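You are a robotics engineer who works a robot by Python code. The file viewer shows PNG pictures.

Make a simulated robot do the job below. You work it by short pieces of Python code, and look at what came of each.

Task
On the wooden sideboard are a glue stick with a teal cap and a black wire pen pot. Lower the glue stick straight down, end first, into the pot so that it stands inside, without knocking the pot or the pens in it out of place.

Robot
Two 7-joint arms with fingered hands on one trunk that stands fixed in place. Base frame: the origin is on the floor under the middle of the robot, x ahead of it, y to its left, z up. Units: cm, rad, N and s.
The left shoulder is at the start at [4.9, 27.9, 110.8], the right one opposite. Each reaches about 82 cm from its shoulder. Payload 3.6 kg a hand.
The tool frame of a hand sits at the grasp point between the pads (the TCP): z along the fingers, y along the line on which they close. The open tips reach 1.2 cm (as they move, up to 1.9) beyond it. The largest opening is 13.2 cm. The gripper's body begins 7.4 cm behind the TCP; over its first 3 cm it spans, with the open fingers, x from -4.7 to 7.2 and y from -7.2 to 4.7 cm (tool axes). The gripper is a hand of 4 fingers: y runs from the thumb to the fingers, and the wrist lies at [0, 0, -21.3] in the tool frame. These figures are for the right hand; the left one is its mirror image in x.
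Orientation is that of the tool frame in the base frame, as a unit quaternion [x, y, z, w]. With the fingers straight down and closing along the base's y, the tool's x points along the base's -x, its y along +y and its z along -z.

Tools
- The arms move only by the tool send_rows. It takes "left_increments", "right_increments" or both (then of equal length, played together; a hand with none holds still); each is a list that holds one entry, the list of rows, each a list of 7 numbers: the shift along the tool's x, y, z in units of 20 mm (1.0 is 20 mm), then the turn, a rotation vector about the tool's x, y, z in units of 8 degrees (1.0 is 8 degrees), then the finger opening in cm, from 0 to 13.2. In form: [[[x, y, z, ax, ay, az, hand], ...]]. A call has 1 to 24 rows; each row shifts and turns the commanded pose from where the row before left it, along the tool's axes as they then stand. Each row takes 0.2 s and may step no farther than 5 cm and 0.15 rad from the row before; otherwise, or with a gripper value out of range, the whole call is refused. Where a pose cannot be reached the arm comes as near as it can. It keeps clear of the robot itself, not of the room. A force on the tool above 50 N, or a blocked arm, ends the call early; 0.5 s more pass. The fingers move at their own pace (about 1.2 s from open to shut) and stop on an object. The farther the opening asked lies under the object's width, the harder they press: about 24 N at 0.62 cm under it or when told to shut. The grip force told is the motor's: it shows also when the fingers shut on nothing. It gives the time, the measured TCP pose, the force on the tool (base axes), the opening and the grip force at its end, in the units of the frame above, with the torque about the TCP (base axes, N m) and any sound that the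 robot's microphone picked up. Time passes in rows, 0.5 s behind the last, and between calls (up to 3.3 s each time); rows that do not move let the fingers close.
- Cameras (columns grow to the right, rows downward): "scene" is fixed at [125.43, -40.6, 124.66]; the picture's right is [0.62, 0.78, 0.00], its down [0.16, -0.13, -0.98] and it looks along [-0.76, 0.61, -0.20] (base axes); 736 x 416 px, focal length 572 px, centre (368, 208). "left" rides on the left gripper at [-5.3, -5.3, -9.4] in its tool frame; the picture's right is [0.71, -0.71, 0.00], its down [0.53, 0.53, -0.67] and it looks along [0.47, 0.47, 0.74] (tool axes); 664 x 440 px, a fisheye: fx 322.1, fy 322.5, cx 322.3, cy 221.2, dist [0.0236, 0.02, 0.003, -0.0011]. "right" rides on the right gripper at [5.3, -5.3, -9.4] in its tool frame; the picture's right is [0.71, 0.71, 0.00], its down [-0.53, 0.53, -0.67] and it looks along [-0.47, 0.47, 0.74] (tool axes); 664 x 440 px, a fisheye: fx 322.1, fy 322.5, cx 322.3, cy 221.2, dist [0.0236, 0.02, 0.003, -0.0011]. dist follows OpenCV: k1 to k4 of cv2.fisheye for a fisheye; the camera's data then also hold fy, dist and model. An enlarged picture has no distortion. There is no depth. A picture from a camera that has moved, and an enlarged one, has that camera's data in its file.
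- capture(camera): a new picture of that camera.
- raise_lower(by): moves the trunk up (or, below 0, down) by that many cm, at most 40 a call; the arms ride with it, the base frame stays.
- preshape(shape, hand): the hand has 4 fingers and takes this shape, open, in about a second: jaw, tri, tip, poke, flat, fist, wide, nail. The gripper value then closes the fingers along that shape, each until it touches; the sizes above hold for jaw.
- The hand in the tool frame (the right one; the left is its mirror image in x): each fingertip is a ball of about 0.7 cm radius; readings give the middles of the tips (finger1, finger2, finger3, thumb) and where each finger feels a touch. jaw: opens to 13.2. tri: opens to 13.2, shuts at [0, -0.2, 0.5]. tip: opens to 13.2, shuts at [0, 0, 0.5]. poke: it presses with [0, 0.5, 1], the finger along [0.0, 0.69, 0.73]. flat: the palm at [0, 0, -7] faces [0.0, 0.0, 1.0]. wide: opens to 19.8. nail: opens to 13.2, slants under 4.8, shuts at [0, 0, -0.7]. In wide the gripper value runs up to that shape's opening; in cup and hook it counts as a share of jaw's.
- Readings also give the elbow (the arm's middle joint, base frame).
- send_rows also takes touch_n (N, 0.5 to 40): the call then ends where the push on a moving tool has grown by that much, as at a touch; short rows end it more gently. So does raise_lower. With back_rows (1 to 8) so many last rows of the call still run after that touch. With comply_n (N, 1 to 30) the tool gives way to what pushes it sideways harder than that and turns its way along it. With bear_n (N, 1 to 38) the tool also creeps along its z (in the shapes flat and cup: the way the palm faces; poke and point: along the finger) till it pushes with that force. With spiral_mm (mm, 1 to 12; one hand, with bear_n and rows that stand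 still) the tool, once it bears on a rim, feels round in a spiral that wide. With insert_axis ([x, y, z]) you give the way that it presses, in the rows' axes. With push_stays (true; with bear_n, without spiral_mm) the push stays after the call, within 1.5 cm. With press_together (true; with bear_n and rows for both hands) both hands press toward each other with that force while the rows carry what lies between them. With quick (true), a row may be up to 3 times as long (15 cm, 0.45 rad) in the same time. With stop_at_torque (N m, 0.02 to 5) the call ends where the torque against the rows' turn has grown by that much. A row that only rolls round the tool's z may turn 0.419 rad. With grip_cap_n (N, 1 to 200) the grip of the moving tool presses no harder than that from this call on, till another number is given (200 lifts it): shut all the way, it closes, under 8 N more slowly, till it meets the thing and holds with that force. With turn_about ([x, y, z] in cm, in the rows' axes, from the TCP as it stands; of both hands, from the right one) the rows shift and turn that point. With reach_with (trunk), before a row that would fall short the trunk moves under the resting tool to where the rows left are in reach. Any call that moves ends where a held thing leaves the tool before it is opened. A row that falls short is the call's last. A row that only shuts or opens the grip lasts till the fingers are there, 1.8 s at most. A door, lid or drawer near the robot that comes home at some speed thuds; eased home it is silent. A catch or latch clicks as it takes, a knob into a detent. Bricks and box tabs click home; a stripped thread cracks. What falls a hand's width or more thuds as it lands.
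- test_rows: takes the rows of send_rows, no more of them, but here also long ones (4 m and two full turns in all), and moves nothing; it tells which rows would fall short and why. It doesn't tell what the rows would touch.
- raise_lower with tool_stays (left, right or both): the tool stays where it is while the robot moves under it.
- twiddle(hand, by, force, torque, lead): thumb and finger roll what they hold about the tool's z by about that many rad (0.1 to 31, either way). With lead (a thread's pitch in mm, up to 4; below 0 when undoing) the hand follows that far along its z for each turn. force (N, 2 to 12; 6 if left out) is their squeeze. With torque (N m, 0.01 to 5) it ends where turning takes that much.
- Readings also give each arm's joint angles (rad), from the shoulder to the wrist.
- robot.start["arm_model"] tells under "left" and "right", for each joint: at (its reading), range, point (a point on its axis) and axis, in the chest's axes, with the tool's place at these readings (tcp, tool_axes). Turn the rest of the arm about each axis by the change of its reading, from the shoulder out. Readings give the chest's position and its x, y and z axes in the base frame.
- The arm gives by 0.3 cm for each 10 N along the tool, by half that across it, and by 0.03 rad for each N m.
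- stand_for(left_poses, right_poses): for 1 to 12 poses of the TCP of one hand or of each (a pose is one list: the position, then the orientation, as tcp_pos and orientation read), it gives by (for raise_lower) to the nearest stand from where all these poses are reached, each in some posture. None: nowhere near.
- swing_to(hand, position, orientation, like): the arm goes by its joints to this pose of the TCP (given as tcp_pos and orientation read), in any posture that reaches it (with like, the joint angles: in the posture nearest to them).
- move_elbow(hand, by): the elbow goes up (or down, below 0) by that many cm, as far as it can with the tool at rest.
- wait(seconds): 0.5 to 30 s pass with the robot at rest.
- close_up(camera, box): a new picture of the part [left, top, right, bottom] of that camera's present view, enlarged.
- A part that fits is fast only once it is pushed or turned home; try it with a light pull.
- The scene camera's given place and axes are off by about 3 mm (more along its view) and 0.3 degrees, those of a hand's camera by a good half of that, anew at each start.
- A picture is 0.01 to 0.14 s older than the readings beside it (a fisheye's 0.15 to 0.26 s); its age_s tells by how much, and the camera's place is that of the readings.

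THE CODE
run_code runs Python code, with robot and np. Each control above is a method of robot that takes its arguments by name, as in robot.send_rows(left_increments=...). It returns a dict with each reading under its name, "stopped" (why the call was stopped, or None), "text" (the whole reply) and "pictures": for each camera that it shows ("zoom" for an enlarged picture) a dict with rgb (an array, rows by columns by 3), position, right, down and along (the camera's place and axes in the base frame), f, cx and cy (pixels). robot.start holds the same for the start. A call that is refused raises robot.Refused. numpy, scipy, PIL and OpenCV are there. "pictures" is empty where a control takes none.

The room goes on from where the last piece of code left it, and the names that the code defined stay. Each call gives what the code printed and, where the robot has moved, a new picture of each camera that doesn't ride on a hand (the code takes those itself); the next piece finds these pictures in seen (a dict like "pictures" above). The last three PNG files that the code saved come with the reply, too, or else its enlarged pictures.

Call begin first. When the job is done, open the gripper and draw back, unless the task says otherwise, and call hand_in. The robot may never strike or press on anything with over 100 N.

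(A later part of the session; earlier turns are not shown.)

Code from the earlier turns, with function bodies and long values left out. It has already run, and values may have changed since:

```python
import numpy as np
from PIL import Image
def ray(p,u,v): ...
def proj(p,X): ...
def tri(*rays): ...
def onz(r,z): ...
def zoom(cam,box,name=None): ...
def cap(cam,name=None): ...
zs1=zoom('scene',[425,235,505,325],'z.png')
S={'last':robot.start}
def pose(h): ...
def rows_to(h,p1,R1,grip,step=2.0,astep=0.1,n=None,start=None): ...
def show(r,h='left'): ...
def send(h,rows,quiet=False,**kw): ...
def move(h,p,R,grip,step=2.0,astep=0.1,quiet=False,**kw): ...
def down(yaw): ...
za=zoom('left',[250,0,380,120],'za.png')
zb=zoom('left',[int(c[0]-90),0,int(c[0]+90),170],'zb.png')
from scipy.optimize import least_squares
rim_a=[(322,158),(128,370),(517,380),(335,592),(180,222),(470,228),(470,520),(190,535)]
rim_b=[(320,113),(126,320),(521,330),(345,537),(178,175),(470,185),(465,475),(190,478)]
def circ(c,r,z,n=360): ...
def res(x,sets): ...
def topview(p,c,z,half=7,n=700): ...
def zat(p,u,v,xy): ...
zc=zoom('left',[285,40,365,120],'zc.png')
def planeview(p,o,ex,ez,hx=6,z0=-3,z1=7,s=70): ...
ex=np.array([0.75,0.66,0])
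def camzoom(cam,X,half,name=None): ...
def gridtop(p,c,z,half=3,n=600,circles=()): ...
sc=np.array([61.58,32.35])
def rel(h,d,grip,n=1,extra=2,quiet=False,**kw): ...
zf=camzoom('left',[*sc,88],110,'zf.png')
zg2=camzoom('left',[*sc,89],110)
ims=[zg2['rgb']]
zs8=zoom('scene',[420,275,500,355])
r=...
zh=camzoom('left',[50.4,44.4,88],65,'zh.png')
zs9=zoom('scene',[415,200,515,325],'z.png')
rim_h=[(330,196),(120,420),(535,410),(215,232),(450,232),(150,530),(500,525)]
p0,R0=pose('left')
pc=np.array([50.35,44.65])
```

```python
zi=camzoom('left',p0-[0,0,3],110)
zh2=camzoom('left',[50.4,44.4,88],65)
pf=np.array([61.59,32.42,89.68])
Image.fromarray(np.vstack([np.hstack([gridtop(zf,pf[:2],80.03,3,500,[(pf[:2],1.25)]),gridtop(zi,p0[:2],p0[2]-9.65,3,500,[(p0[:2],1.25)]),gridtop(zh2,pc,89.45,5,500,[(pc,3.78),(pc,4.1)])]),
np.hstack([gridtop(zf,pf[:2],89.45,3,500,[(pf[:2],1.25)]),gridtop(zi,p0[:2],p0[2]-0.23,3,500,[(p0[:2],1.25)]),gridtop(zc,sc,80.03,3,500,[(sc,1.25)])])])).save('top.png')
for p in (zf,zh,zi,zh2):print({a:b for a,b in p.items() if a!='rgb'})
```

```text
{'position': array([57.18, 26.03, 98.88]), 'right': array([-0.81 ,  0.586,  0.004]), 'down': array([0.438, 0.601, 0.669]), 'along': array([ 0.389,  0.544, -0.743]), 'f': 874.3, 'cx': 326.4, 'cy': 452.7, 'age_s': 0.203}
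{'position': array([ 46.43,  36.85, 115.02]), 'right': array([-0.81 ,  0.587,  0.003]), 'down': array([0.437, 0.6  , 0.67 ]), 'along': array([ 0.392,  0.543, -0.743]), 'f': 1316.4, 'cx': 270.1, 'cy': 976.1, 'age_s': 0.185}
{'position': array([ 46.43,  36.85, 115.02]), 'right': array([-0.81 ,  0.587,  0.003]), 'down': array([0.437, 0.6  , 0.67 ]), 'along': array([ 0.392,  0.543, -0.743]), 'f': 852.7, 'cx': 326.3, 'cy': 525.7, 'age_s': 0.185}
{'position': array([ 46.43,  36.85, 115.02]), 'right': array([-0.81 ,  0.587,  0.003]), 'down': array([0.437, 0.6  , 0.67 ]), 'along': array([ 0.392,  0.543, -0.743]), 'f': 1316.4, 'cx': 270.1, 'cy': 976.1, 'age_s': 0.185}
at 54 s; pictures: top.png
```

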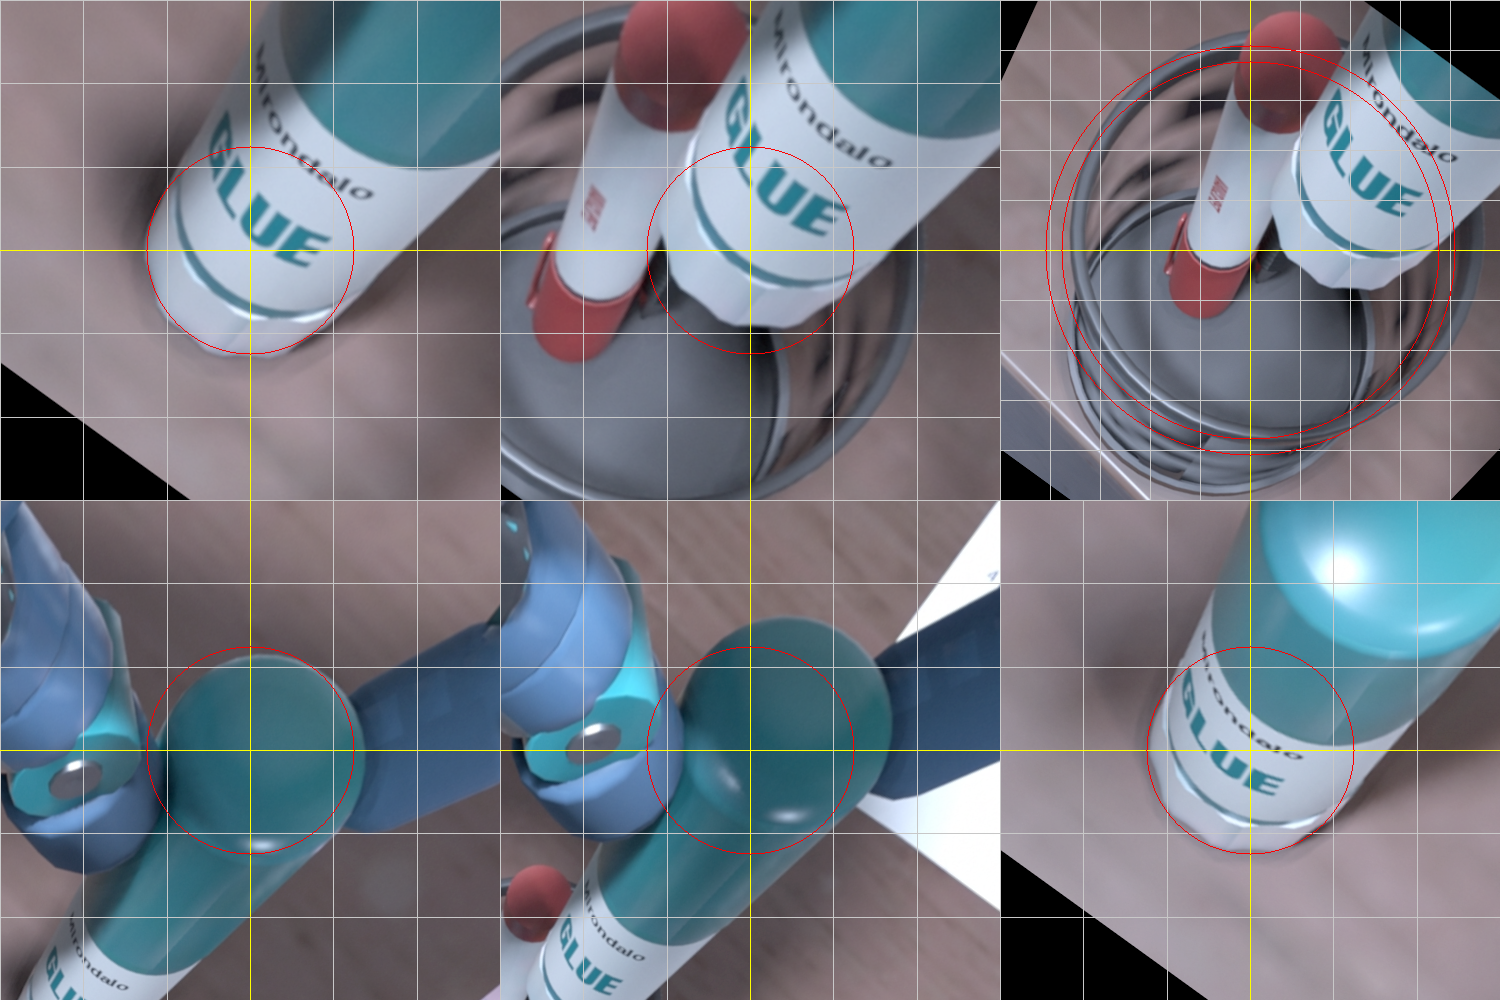

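```python
def nominal(p,h='left'):
    p0,R0=pose(h);q=dict(p);q['position']=p0+R0.apply([-5.3,-5.3,-9.4]);return q
r=rel('left',[-0.15,0.1,-6.2],0,n=14,extra=3)
p0,R0=pose('left')
zj=nominal(camzoom('left',[50.6,44.4,89],85,'zj.png'))
Image.fromarray(np.hstack([gridtop(zj,p0[:2],p0[2]-9.65,6,720,[(p0[:2],1.25)]),gridtop(zj,p0[:2],80.3,6,720,[(p0[:2],1.25)])])).save('top.png')
zs9=zoom('scene',[425,225,500,320])
Image.fromarray(planeview(zs9,[*pc,89],ex,np.array([0,0,1.]),hx=6,z0=-11,z1=8,s=45)).save('pv.png')
```

```text
t 57.0 stopped None
  tcp_pos [50.69, 43.02, 99.34]
  orientation [0.648, 0.761, -0.001, 0.002]
  contact_force [-0.3, 0.8, -0.3]
  wrist_torque [0.01, 0.0, -0.01]
  grip_width 1.94
  grip_force 5.2
  fingertips [[-7.74, -0.02, 0.22], [-0.01, 1.71, 0.53], [7.91, -0.01, 0.31], [0.02, -1.73, 0.57]]
  joint angles [1.459, 1.346, -1.194, 1.449, -1.401, 1.672, -2.546]
  elbow [23.41, 52.36, 117.57]
  left_mean force [0.08, 0.44, -0.19]
  left_touch [None, [0.07, 1.17, 0.53], None, [0.03, -1.21, 0.53]]
  right_mean force [0.02, 0.25, -0.2]
  left joints allow a turn about the tool's z of [0.349, -5.585]
at 57 s; pictures: scene, zj.png, top.png, pv.png
```

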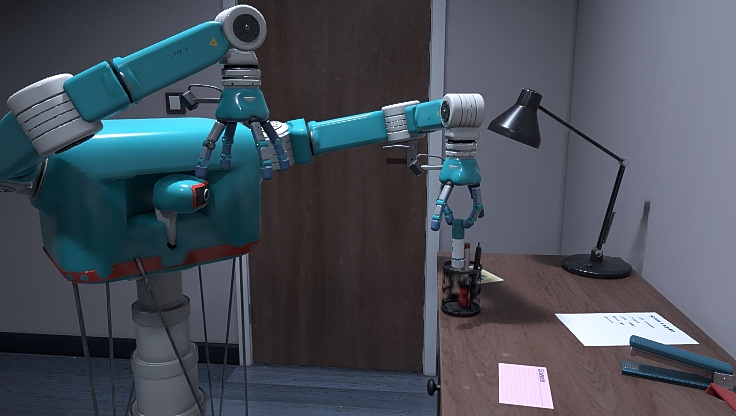

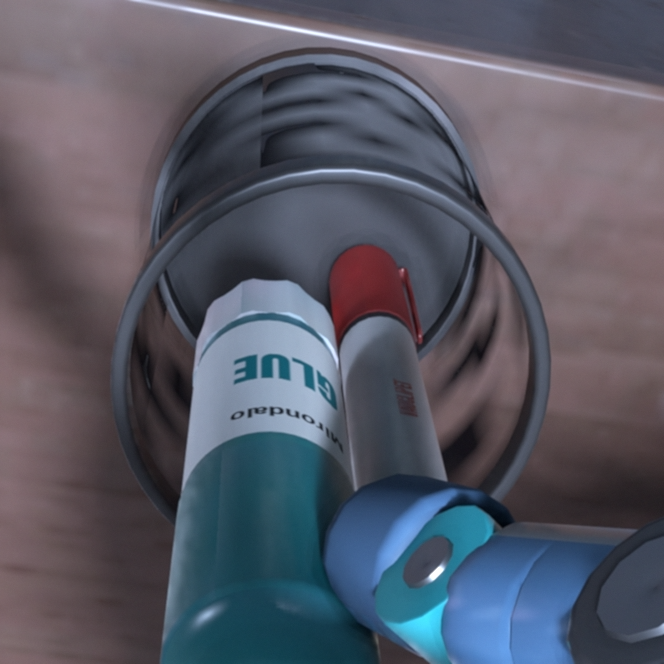

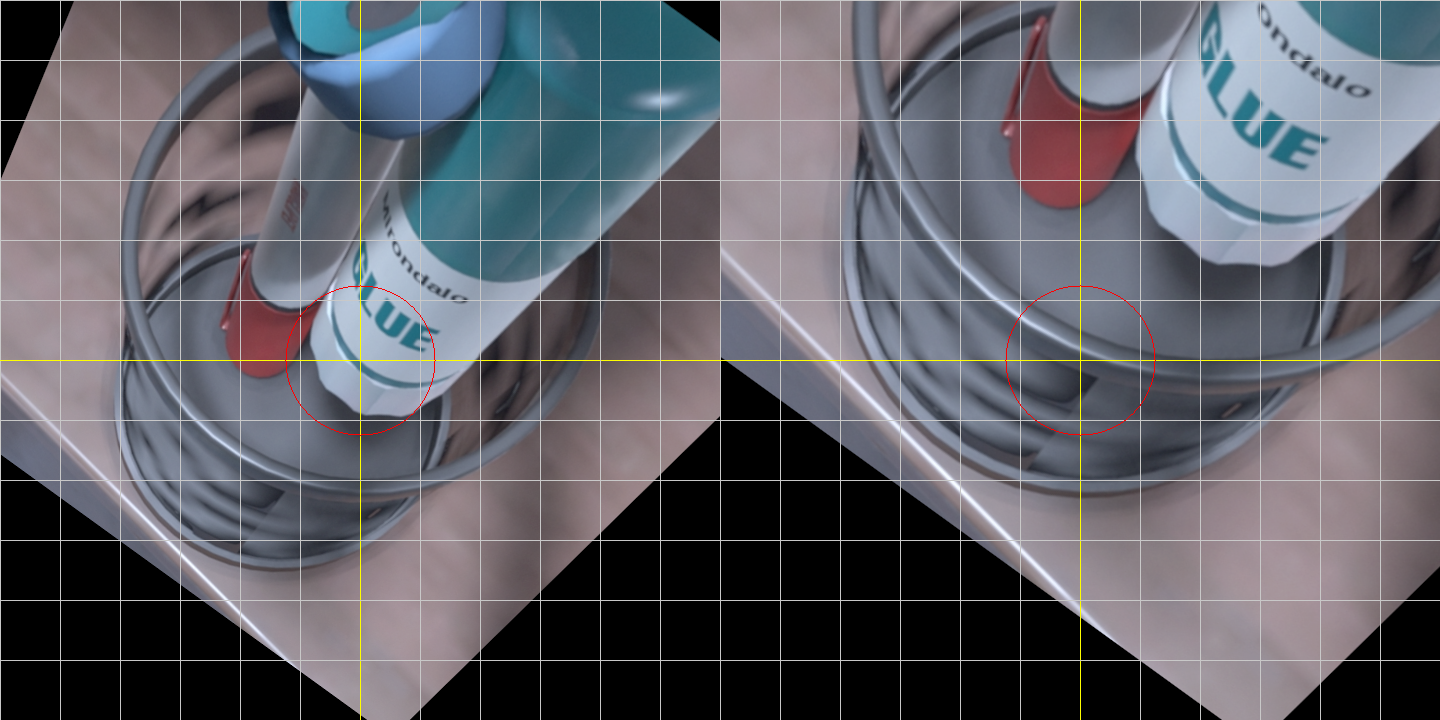

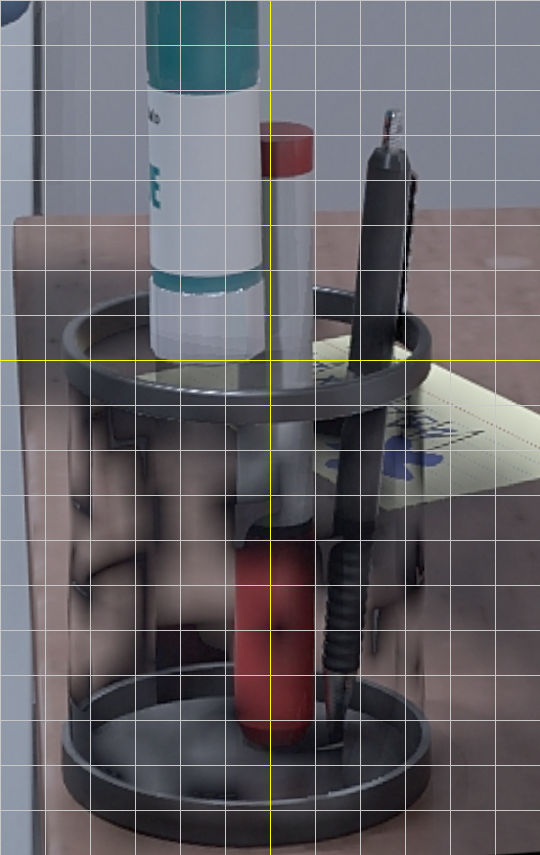

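```python
r=rel('left',[-0.3,0.12,0],0,n=2,extra=1,quiet=True)
r=rel('left',[0,0,-6.5],0,n=20,extra=3,touch_n=3)
p0,R0=pose('left')
def look(tag=''):
    global zj,zs9,p0,R0
    p0,R0=pose('left')
    zj=nominal(camzoom('left',[50.6,44.2,88.5],130))
    Image.fromarray(np.hstack([zj['rgb'][:660,:660],gridtop(zj,p0[:2],89.5,6,660,[(p0[:2],1.25)]),gridtop(zj,p0[:2],p0[2]-9.65,6,660,[(p0[:2],1.25)])])).save('top.png')
    zs9=zoom('scene',[420,225,500,295],'z.png')
    zs10=zoom('scene',[420,255,500,325])
    Image.fromarray(planeview(zs10,[*pc,89],ex,np.array([0,0,1.]),hx=6,z0=-11,z1=2,s=60)).save('pv.png')
look()
```

```text
t 62.7 stopped None
  tcp_pos [50.3, 43.18, 92.89]
  orientation [0.648, 0.761, -0.001, 0.002]
  contact_force [1.1, -0.2, -0.6]
  wrist_torque [0.0, 0.0, -0.01]
  grip_width 1.91
  grip_force 4.6
  fingertips [[-7.74, -0.02, 0.22], [-0.01, 1.71, 0.53], [7.91, -0.01, 0.31], [0.02, -1.64, 0.65]]
  joint angles [1.335, 1.346, -1.215, 1.51, -1.447, 1.536, -2.529]
  elbow [23.11, 53.09, 115.52]
  left_mean force [0.0, 0.08, -0.37]
  left_touch [None, [-0.01, 1.24, 0.5], None, [-0.04, -1.17, 0.58]]
  right_mean force [-0.03, -0.12, -0.11]
  left joints allow a turn about the tool's z of [0.349, -5.585]
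at 63 s; pictures: scene, top.png, z.png, pv.png
```

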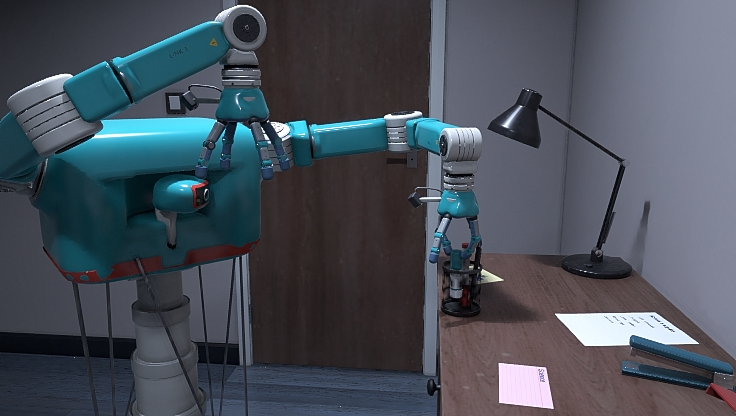

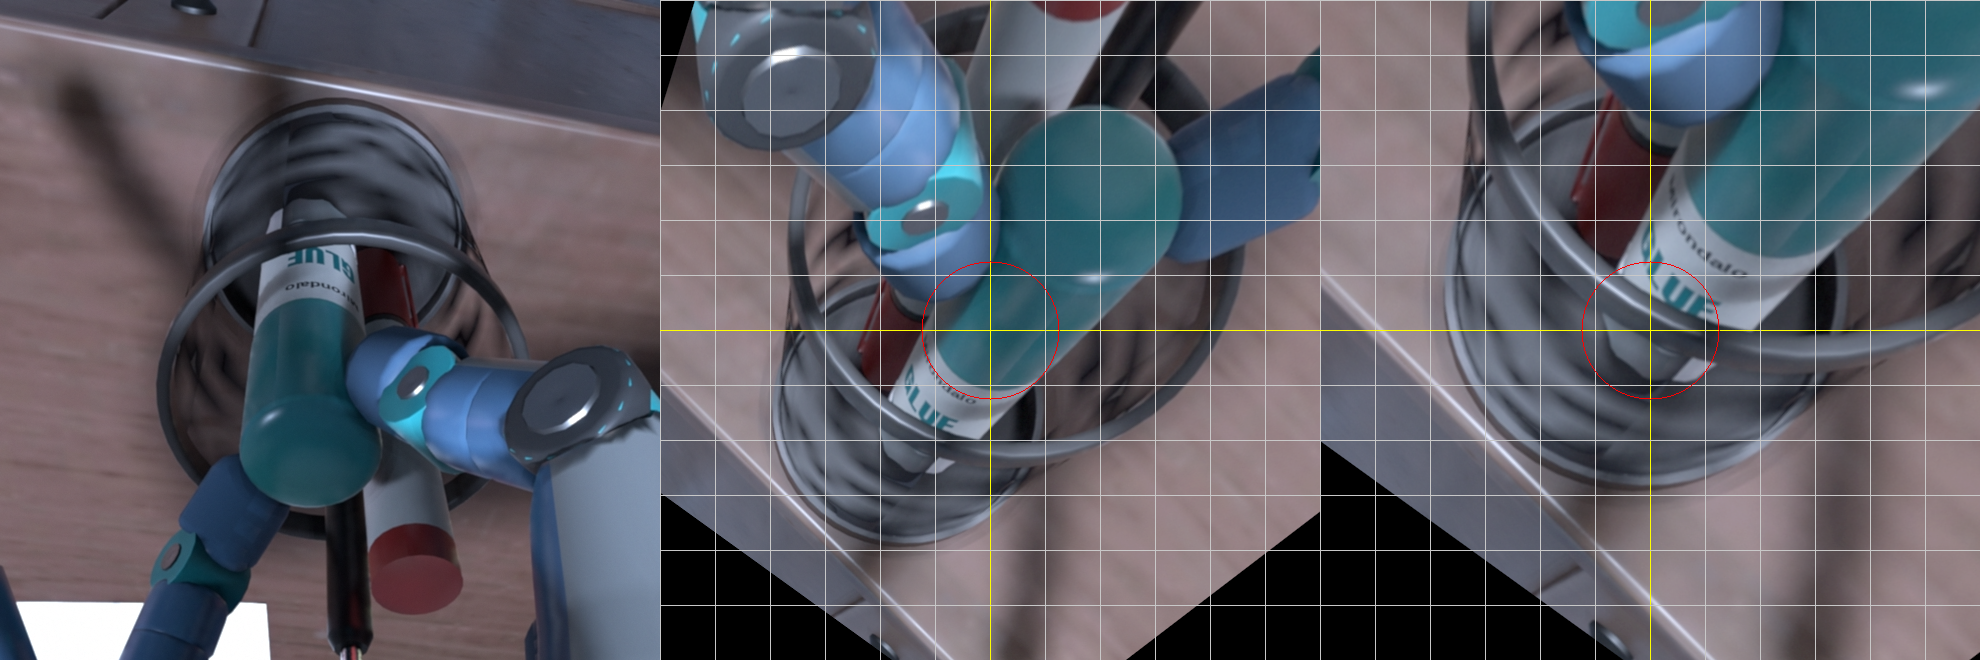

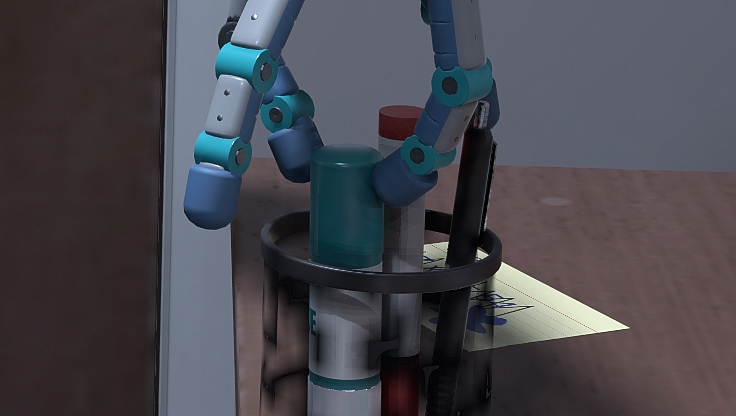

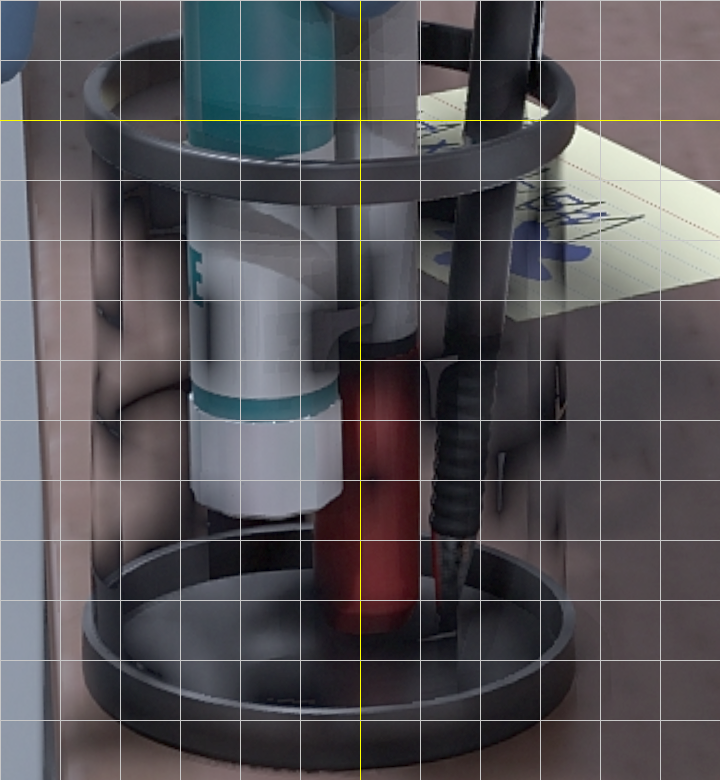

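```python
r=rel('left',[0.25,0.15,-0.5],0,n=3,extra=1,quiet=True)
r=rel('left',[0,0,-1.5],0,n=10,extra=3,touch_n=2)
def look():
    global zj,zs9,zs10,p0,R0
    p0,R0=pose('left')
    zj=nominal(camzoom('left',[50.6,44.2,88.5],150))
    Image.fromarray(np.hstack([zj['rgb'][:660,:660],gridtop(zj,p0[:2],89.5,6,660,[(p0[:2],1.25)])])).save('top.png')
    zs9=zoom('scene',[420,230,500,290],'z.png')
    zs10=zoom('scene',[420,250,500,325])
    Image.fromarray(planeview(zs10,[*pc,89],ex,np.array([0,0,1.]),hx=6,z0=-11,z1=3,s=60)).save('pv.png')
look()
```

```text
t 66.7 stopped None
  tcp_pos [50.68, 43.34, 90.87]
  orientation [0.648, 0.761, -0.001, 0.002]
  contact_force [0.5, 0.2, -0.2]
  wrist_torque [-0.01, 0.0, -0.03]
  grip_width 1.99
  grip_force 5.0
  fingertips [[-7.74, -0.02, 0.22], [-0.01, 1.71, 0.53], [7.91, -0.01, 0.31], [0.01, -1.59, 0.43]]
  joint angles [1.302, 1.326, -1.225, 1.492, -1.468, 1.497, -2.536]
  elbow [23.53, 53.17, 114.27]
  left_mean force [0.05, 0.04, -0.21]
  left_touch [None, [-0.03, 1.28, 0.45], None, [-0.05, -1.23, 0.51]]
  right_mean force [0.05, 0.24, 0.01]
  left joints allow a turn about the tool's z of [0.349, -5.585]
at 67 s; pictures: scene, top.png, z.png, pv.png
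```

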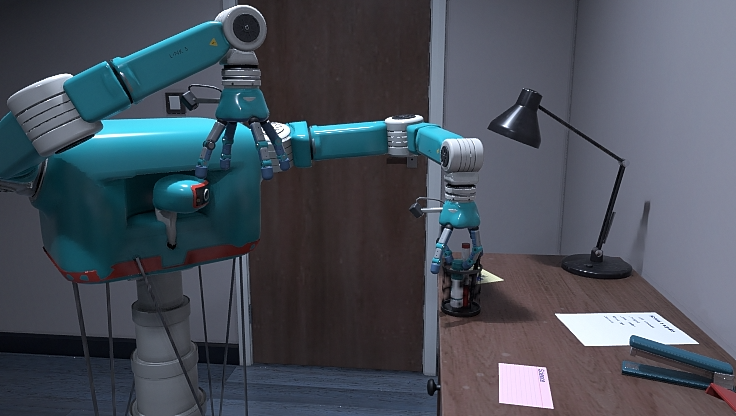

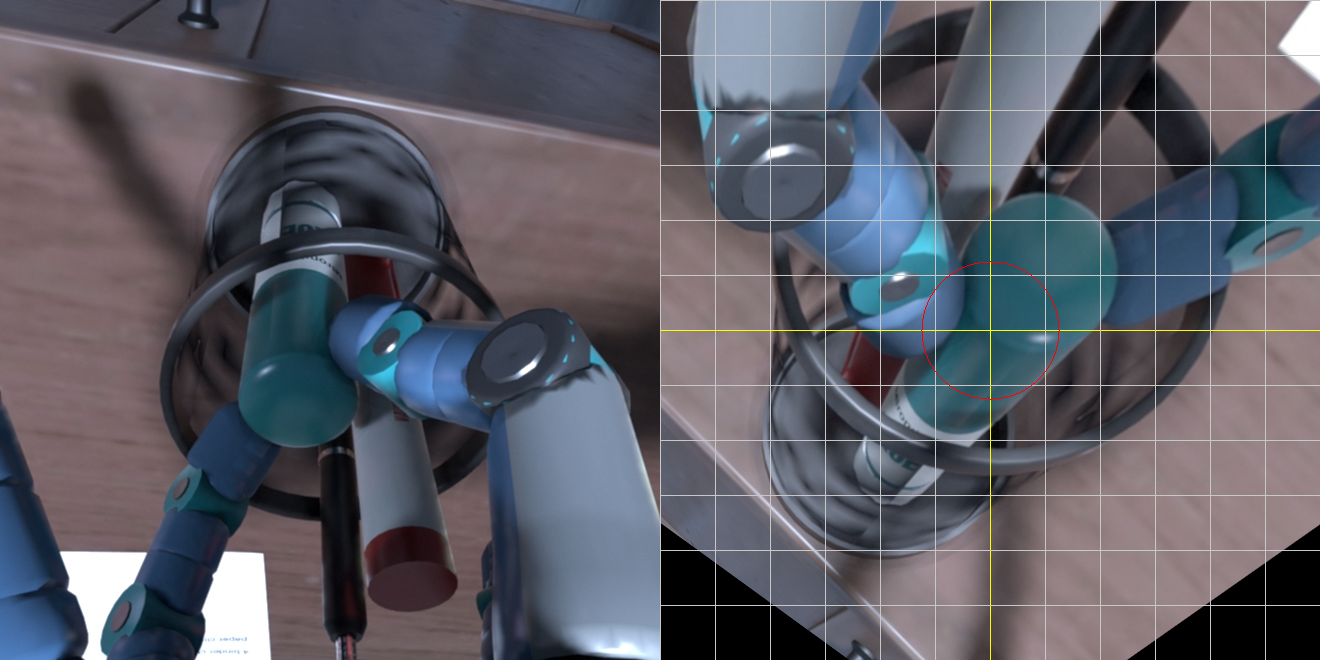

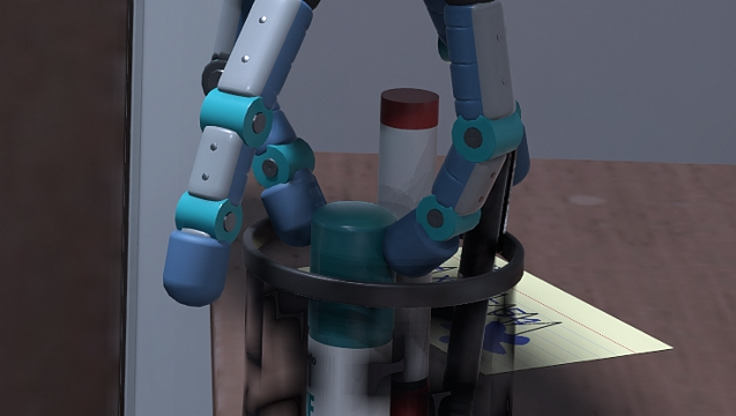

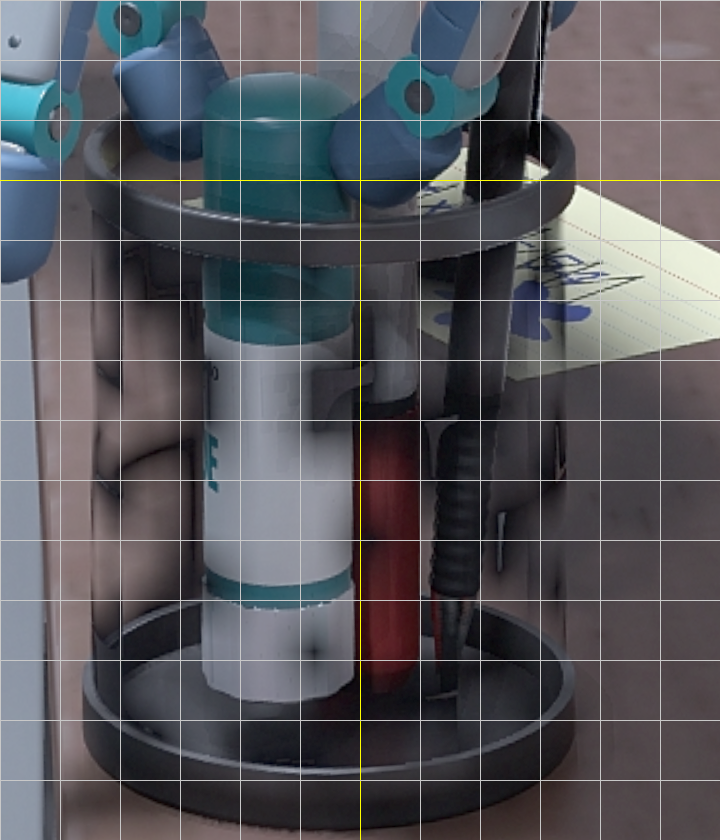

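```python
r=rel('left',[0,0,-0.6],0,n=10,extra=3,touch_n=1.0)
print(r['text'][:300])
look()
```

```text
t 69.5 stopped None
  tcp_pos [50.63, 43.27, 90.4]
  orientation [0.648, 0.761, -0.001, 0.002]
  contact_force [-0.2, 0.4, -0.3]
  wrist_torque [0.02, 0.05, 0.01]
  grip_width 1.99
  grip_force 5.0
  fingertips [[-7.74, -0.02, 0.22], [-0.01, 1.71, 0.53], [7.91, -0.01, 0.31], [0.01, -1.59, 0.43]]
  joint angles [1.293, 1.325, -1.227, 1.497, -1.471, 1.487, -2.534]
  elbow [23.22, 53.06, 113.77]
  left_mean force [0.21, -0.01, -0.38]
  left_touch [None, [-0.06, 1.27, 0.5], None, [0.02, -1.25, 0.45]]
  right_mean force [-0.03, -0.53, 0.27]
  left joints allow a turn about the tool's z of [0.349, -5.585]
t: 69.5
left_tcp_pos: [50.63, 43.27, 90.4]
left_orientation: [0.648, 0.761, -0.001, 0.002]
left_contact_force: [-0.2, 0.4, -0.3]
left_mean force: [0.21, -0.01, -0.38]
left_wrist_torque: [0.02, 0.05, 0.01]
left_grip_width: 1.99
left_grip_force: 5.0
left_shape: tip
left_fingertips: [[-7.74, -0.02, 0.2
at 70 s; pictures: scene, top.png, z.png, pv.png
```

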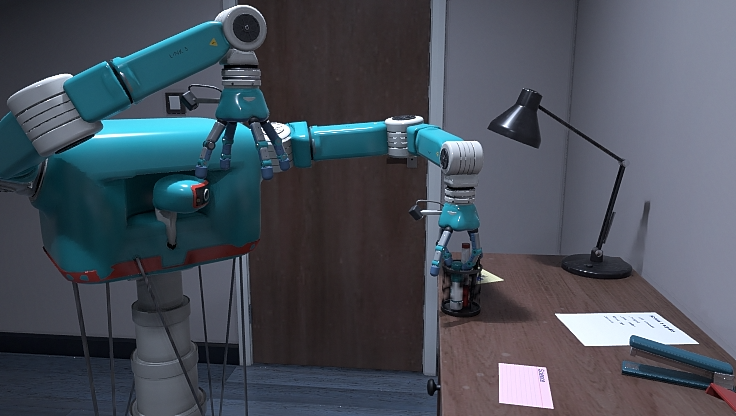

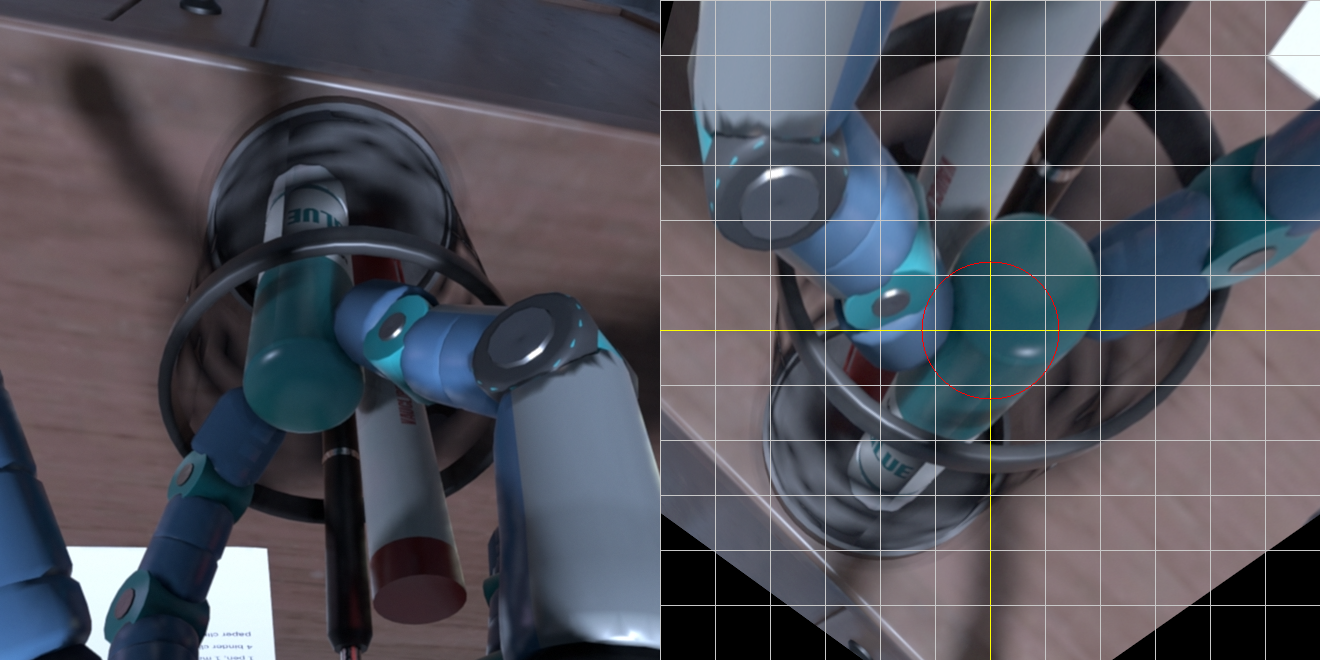

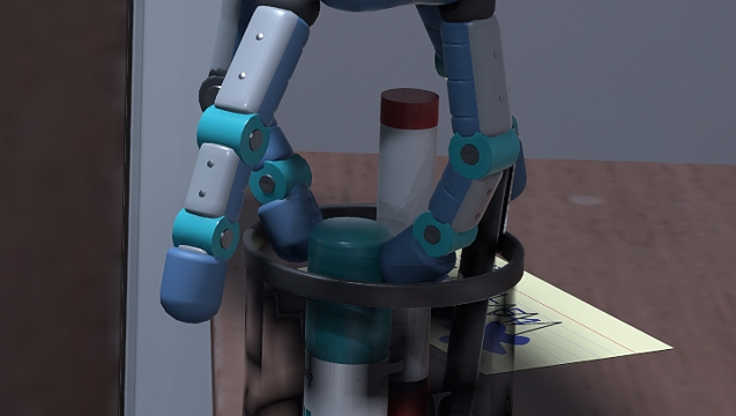

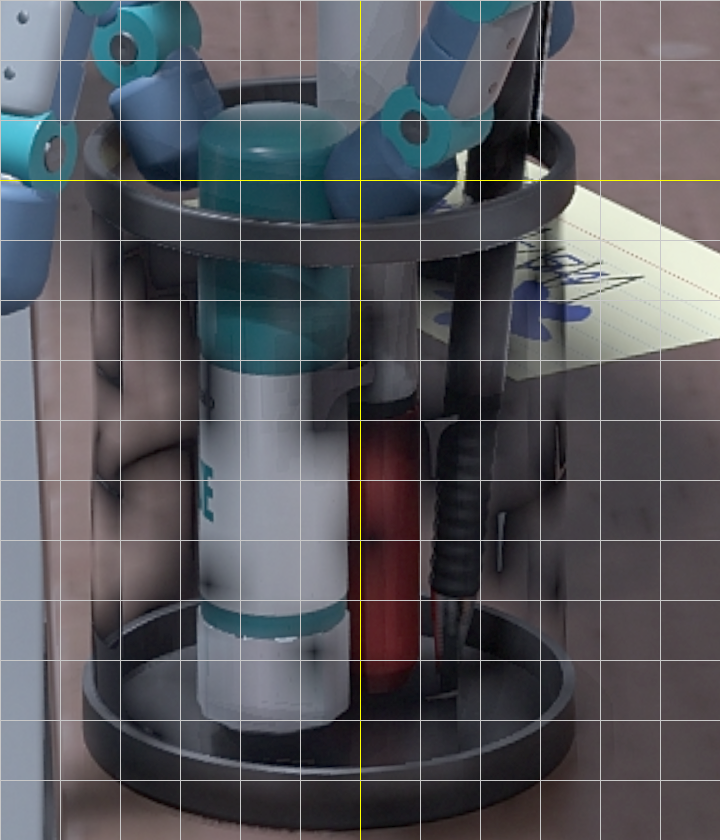

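```python
r=rel('left',[0,0,-0.55],0,n=14,extra=3,touch_n=0.8)
r=robot.wait(seconds=1.5);S['last']=r;show(r)
look()
```

```text
t 72.8 stopped stopped in row 14 (left hand): the force on the tool changed by as much as was asked; the commanded pose now lies on the row's line, as far along as the tool got
  tcp_pos [50.6, 43.2, 90.0]
  orientation [0.648, 0.761, -0.001, 0.002]
  contact_force [-0.2, -0.5, 0.3]
  wrist_torque [-0.01, 0.01, -0.01]
  grip_width 2.02
  grip_force 4.7
  fingertips [[-7.74, -0.02, 0.22], [-0.01, 1.71, 0.53], [7.91, -0.01, 0.31], [0.01, -1.59, 0.43]]
  joint angles [1.285, 1.321, -1.229, 1.496, -1.477, 1.477, -2.534]
  elbow [23.43, 53.27, 113.94]
  left_touch [None, [-0.03, 1.34, 0.47], None, [0.0, -1.18, 0.47]]
  left joints allow a turn about the tool's z of [0.349, -5.585]
  stopped in row 14 (left hand) the force on the tool changed by as much as was asked; the commanded pose now lies on the row's line, as far along as the tool got
t 74.3 stopped None
  tcp_pos [50.6, 43.2, 90.0]
  orientation [0.648, 0.761, -0.001, 0.002]
  contact_force [-0.1, 0.1, 0.4]
  wrist_torque [0.0, -0.03, -0.01]
  grip_width 2.02
  grip_force 5.5
  fingertips [[-7.74, -0.02, 0.22], [-0.01, 1.71, 0.53], [7.91, -0.01, 0.31], [0.01, -1.59, 0.43]]
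  joint angles [1.285, 1.321, -1.229, 1.496, -1.477, 1.477, -2.534]
  elbow [23.43, 53.27, 113.94]
  left_mean force [-0.22, 0.19, 0.54]
  left_touch [None, [-0.03, 1.25, 0.47], None, [-0.07, -1.23, 0.48]]
  right_mean force [-0.13, -0.03, -0.09]
at 74 s; pictures: scene, top.png, z.png, pv.png
```

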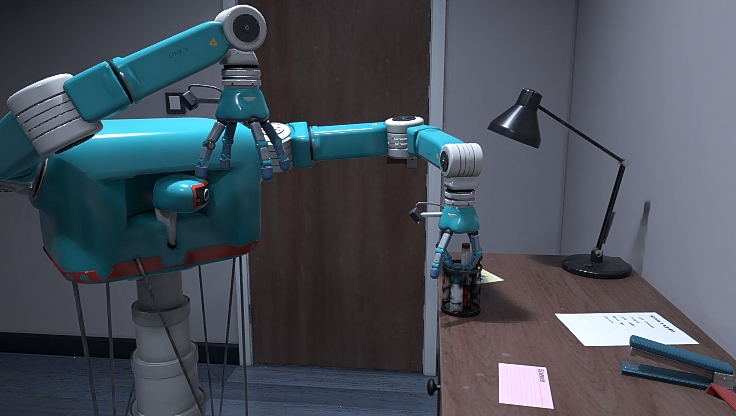

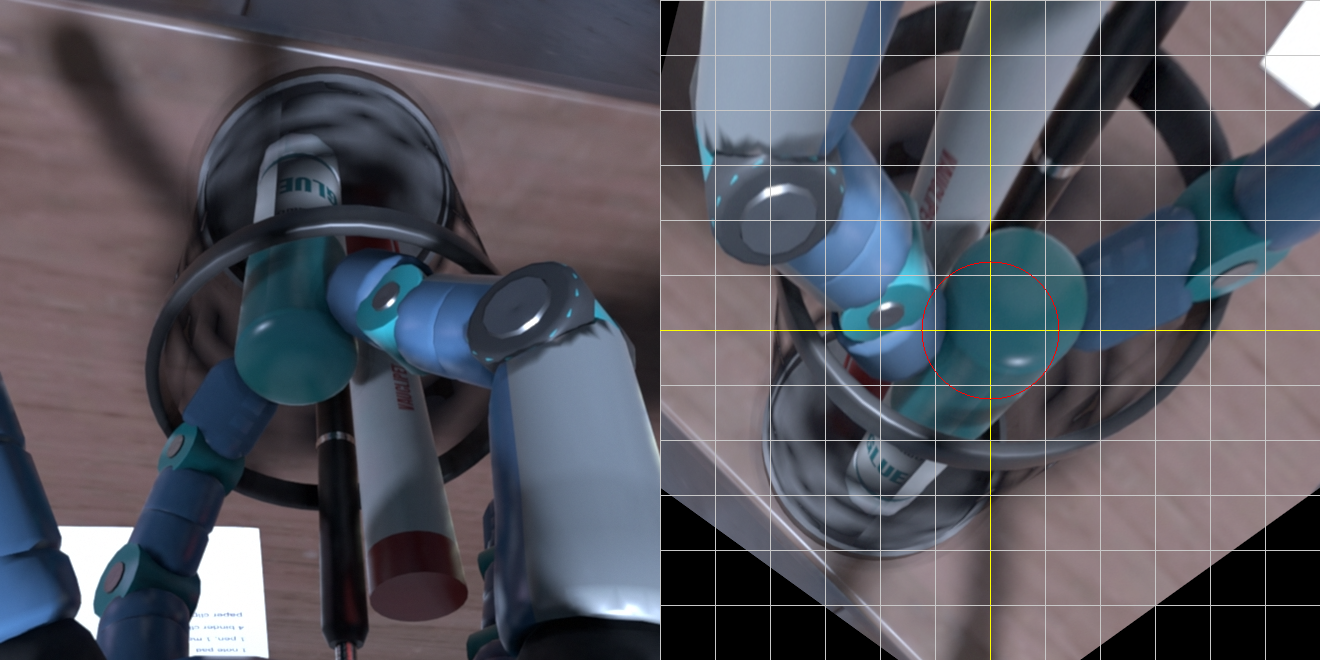

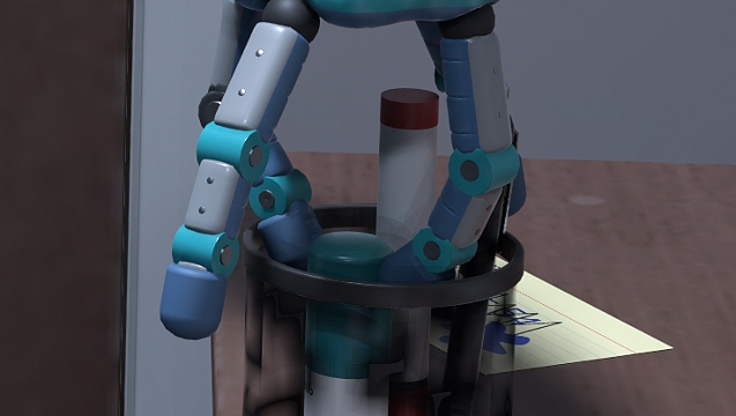

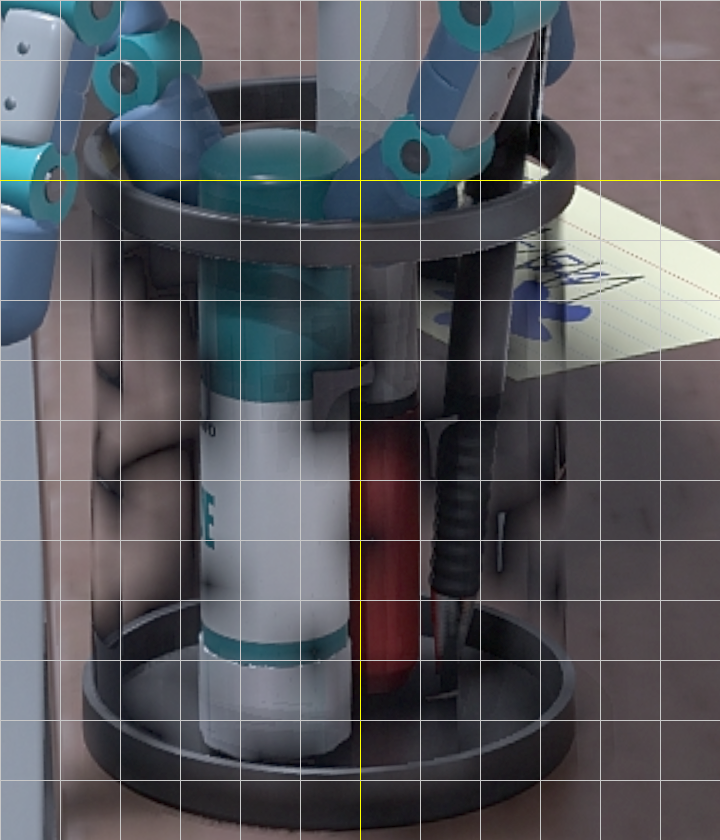

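```python
r=send('left',[[0,0,0,0,0,0,2.7]]*5)
look()
```

```text
t 76.1 stopped None
  tcp_pos [50.61, 43.2, 89.97]
  orientation [0.648, 0.761, -0.001, 0.002]
  contact_force [-0.2, 0.6, -0.1]
  wrist_torque [0.01, 0.02, 0.0]
  grip_width 2.68
  grip_force 0.0
  fingertips [[-9.41, 0.03, -0.79], [0.03, 2.12, 0.55], [9.41, -0.02, -0.71], [0.02, -2.0, 0.64]]
  joint angles [1.285, 1.321, -1.229, 1.496, -1.477, 1.477, -2.534]
  elbow [23.43, 53.27, 113.94]
  left_mean force [0.14, -0.06, 0.22]
  right_mean force [-0.11, 0.25, 0.2]
  left joints allow a turn about the tool's z of [0.349, -5.585]
at 76 s; pictures: scene, top.png, z.png, pv.png
```

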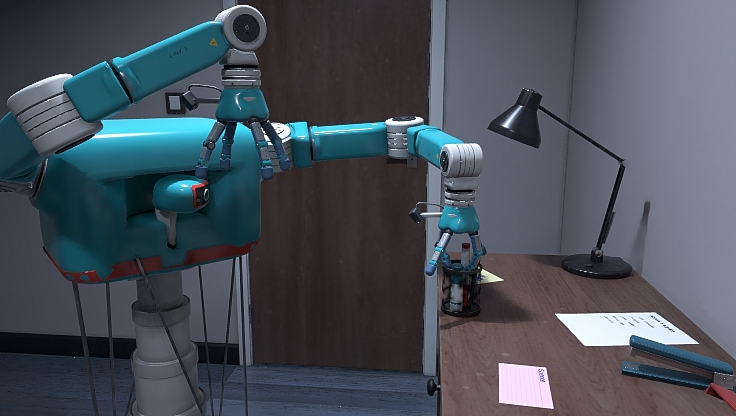

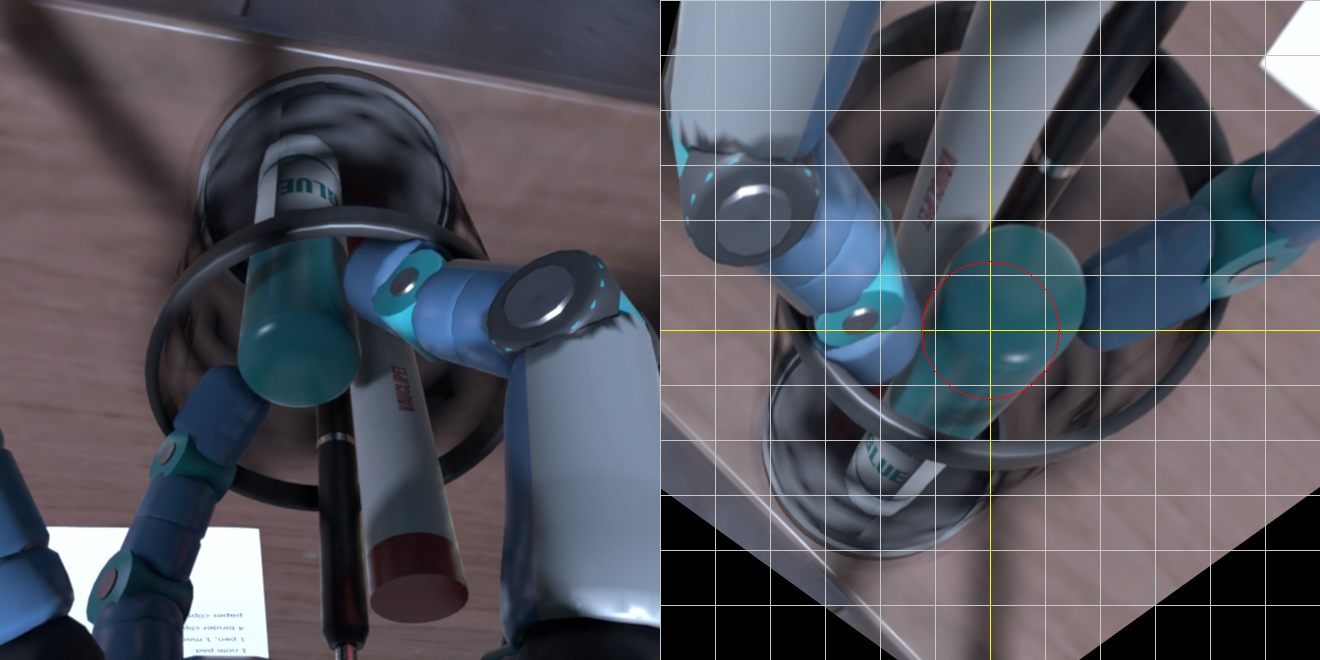

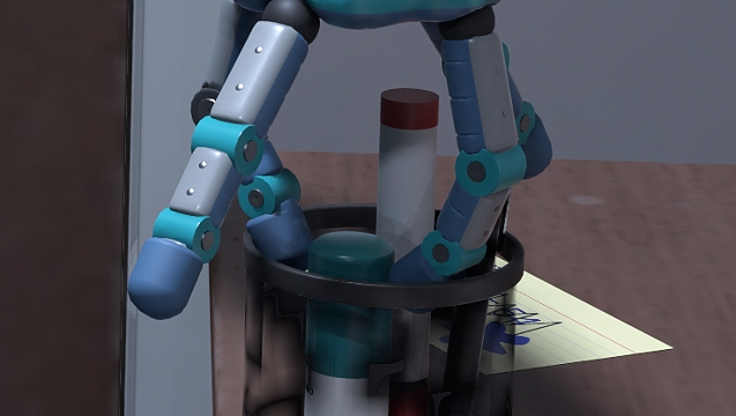

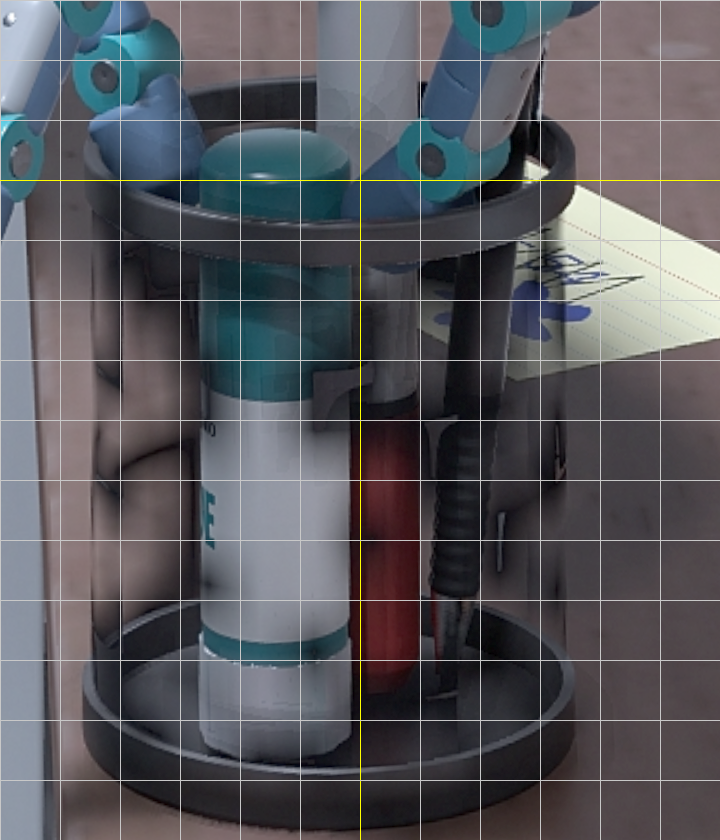

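```python
r=rel('left',[0,0,1.6],2.7,n=10,extra=0,quiet=True);print(r['stopped'],r.get('left_touch'))
r=rel('left',[0,0,13],2.7,n=16,extra=1)
zk=camzoom('left',[50.4,44.4,88],65,'zk.png')
zs11=zoom('scene',[425,235,505,325])
Image.fromarray(np.hstack([zs1['rgb'][:,200:560],zs11['rgb'][:,200:560]])).save('cmp.png')
```

```text
None None
t 82.0 stopped None
  tcp_pos [50.65, 43.25, 104.43]
  orientation [0.648, 0.761, -0.001, 0.002]
  contact_force [0.1, -0.1, -0.8]
  wrist_torque [0.02, 0.0, 0.0]
  grip_width 2.66
  grip_force 0.0
  fingertips [[-9.6, 0.0, -0.92], [0.03, 2.12, 0.55], [9.47, 0.02, -0.83], [0.02, -2.0, 0.64]]
  joint angles [1.529, 1.333, -1.134, 1.381, -1.396, 1.801, -2.569]
  elbow [23.75, 51.91, 118.65]
  left joints allow a turn about the tool's z of [0.349, -5.585]
at 82 s; pictures: scene, zk.png, cmp.png
```

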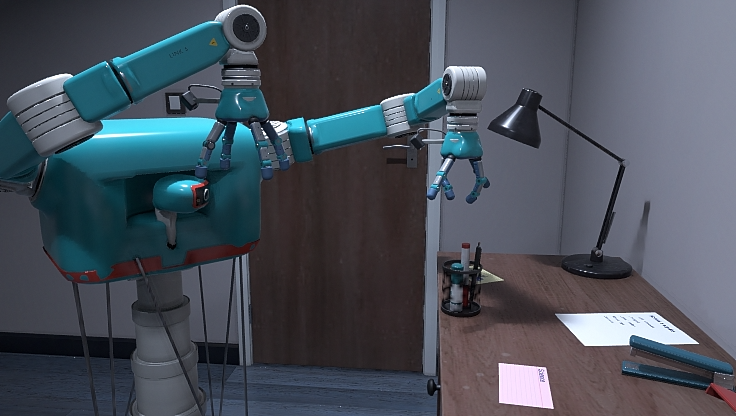

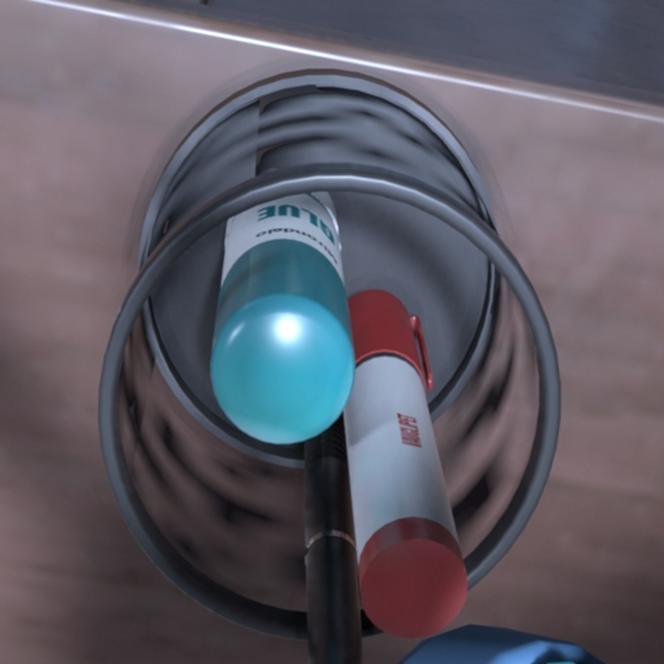

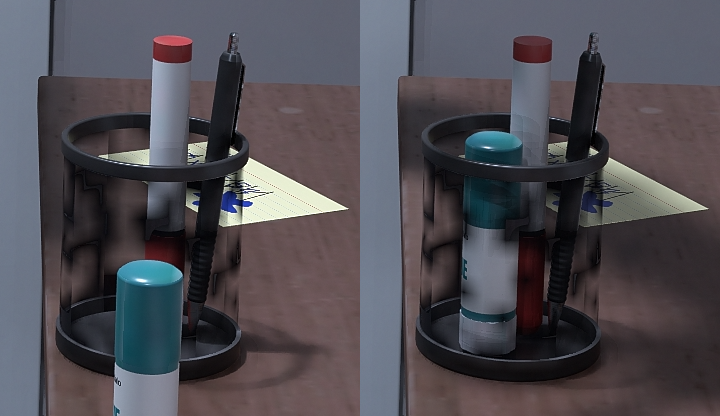

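```python
rows=rows_to('left',[38,38,110],down(-50),13.2,step=1.5)
print(robot.test_rows(left_increments=[rows])['text'])
r=send('left',rows)
r=robot.wait(seconds=3);S['last']=r
zs12=zoom('scene',[425,235,505,325])
Image.fromarray(np.hstack([zs1['rgb'][:,200:560],zs12['rgb'][:,200:560]])).save('cmp.png')
```

```text
every row is in reach
left fingertips at the last pose, as now bent (base frame): [[44.1, 30.7, 110.9], [39.5, 39.4, 109.5], [31.8, 45.4, 110.9], [36.4, 36.8, 109.4]]
t 84.6 stopped None
  tcp_pos [38.1, 38.17, 110.05]
  orientation [0.422, 0.906, 0.001, -0.002]
  contact_force [0.3, 0.9, 0.3]
  wrist_torque [0.0, 0.01, 0.01]
  grip_width 13.15
  grip_force 0.0
  fingertips [[-9.6, 0.0, -0.92], [-0.02, 7.27, 0.53], [9.47, 0.02, -0.83], [-0.05, -7.29, 0.57]]
  joint angles [1.646, 1.597, -1.077, 1.902, -1.136, 1.862, -1.682]
  elbow [16.43, 55.02, 122.56]
  left joints allow a turn about the tool's z of [1.396, -4.712]
at 88 s; pictures: scene, cmp.png
```

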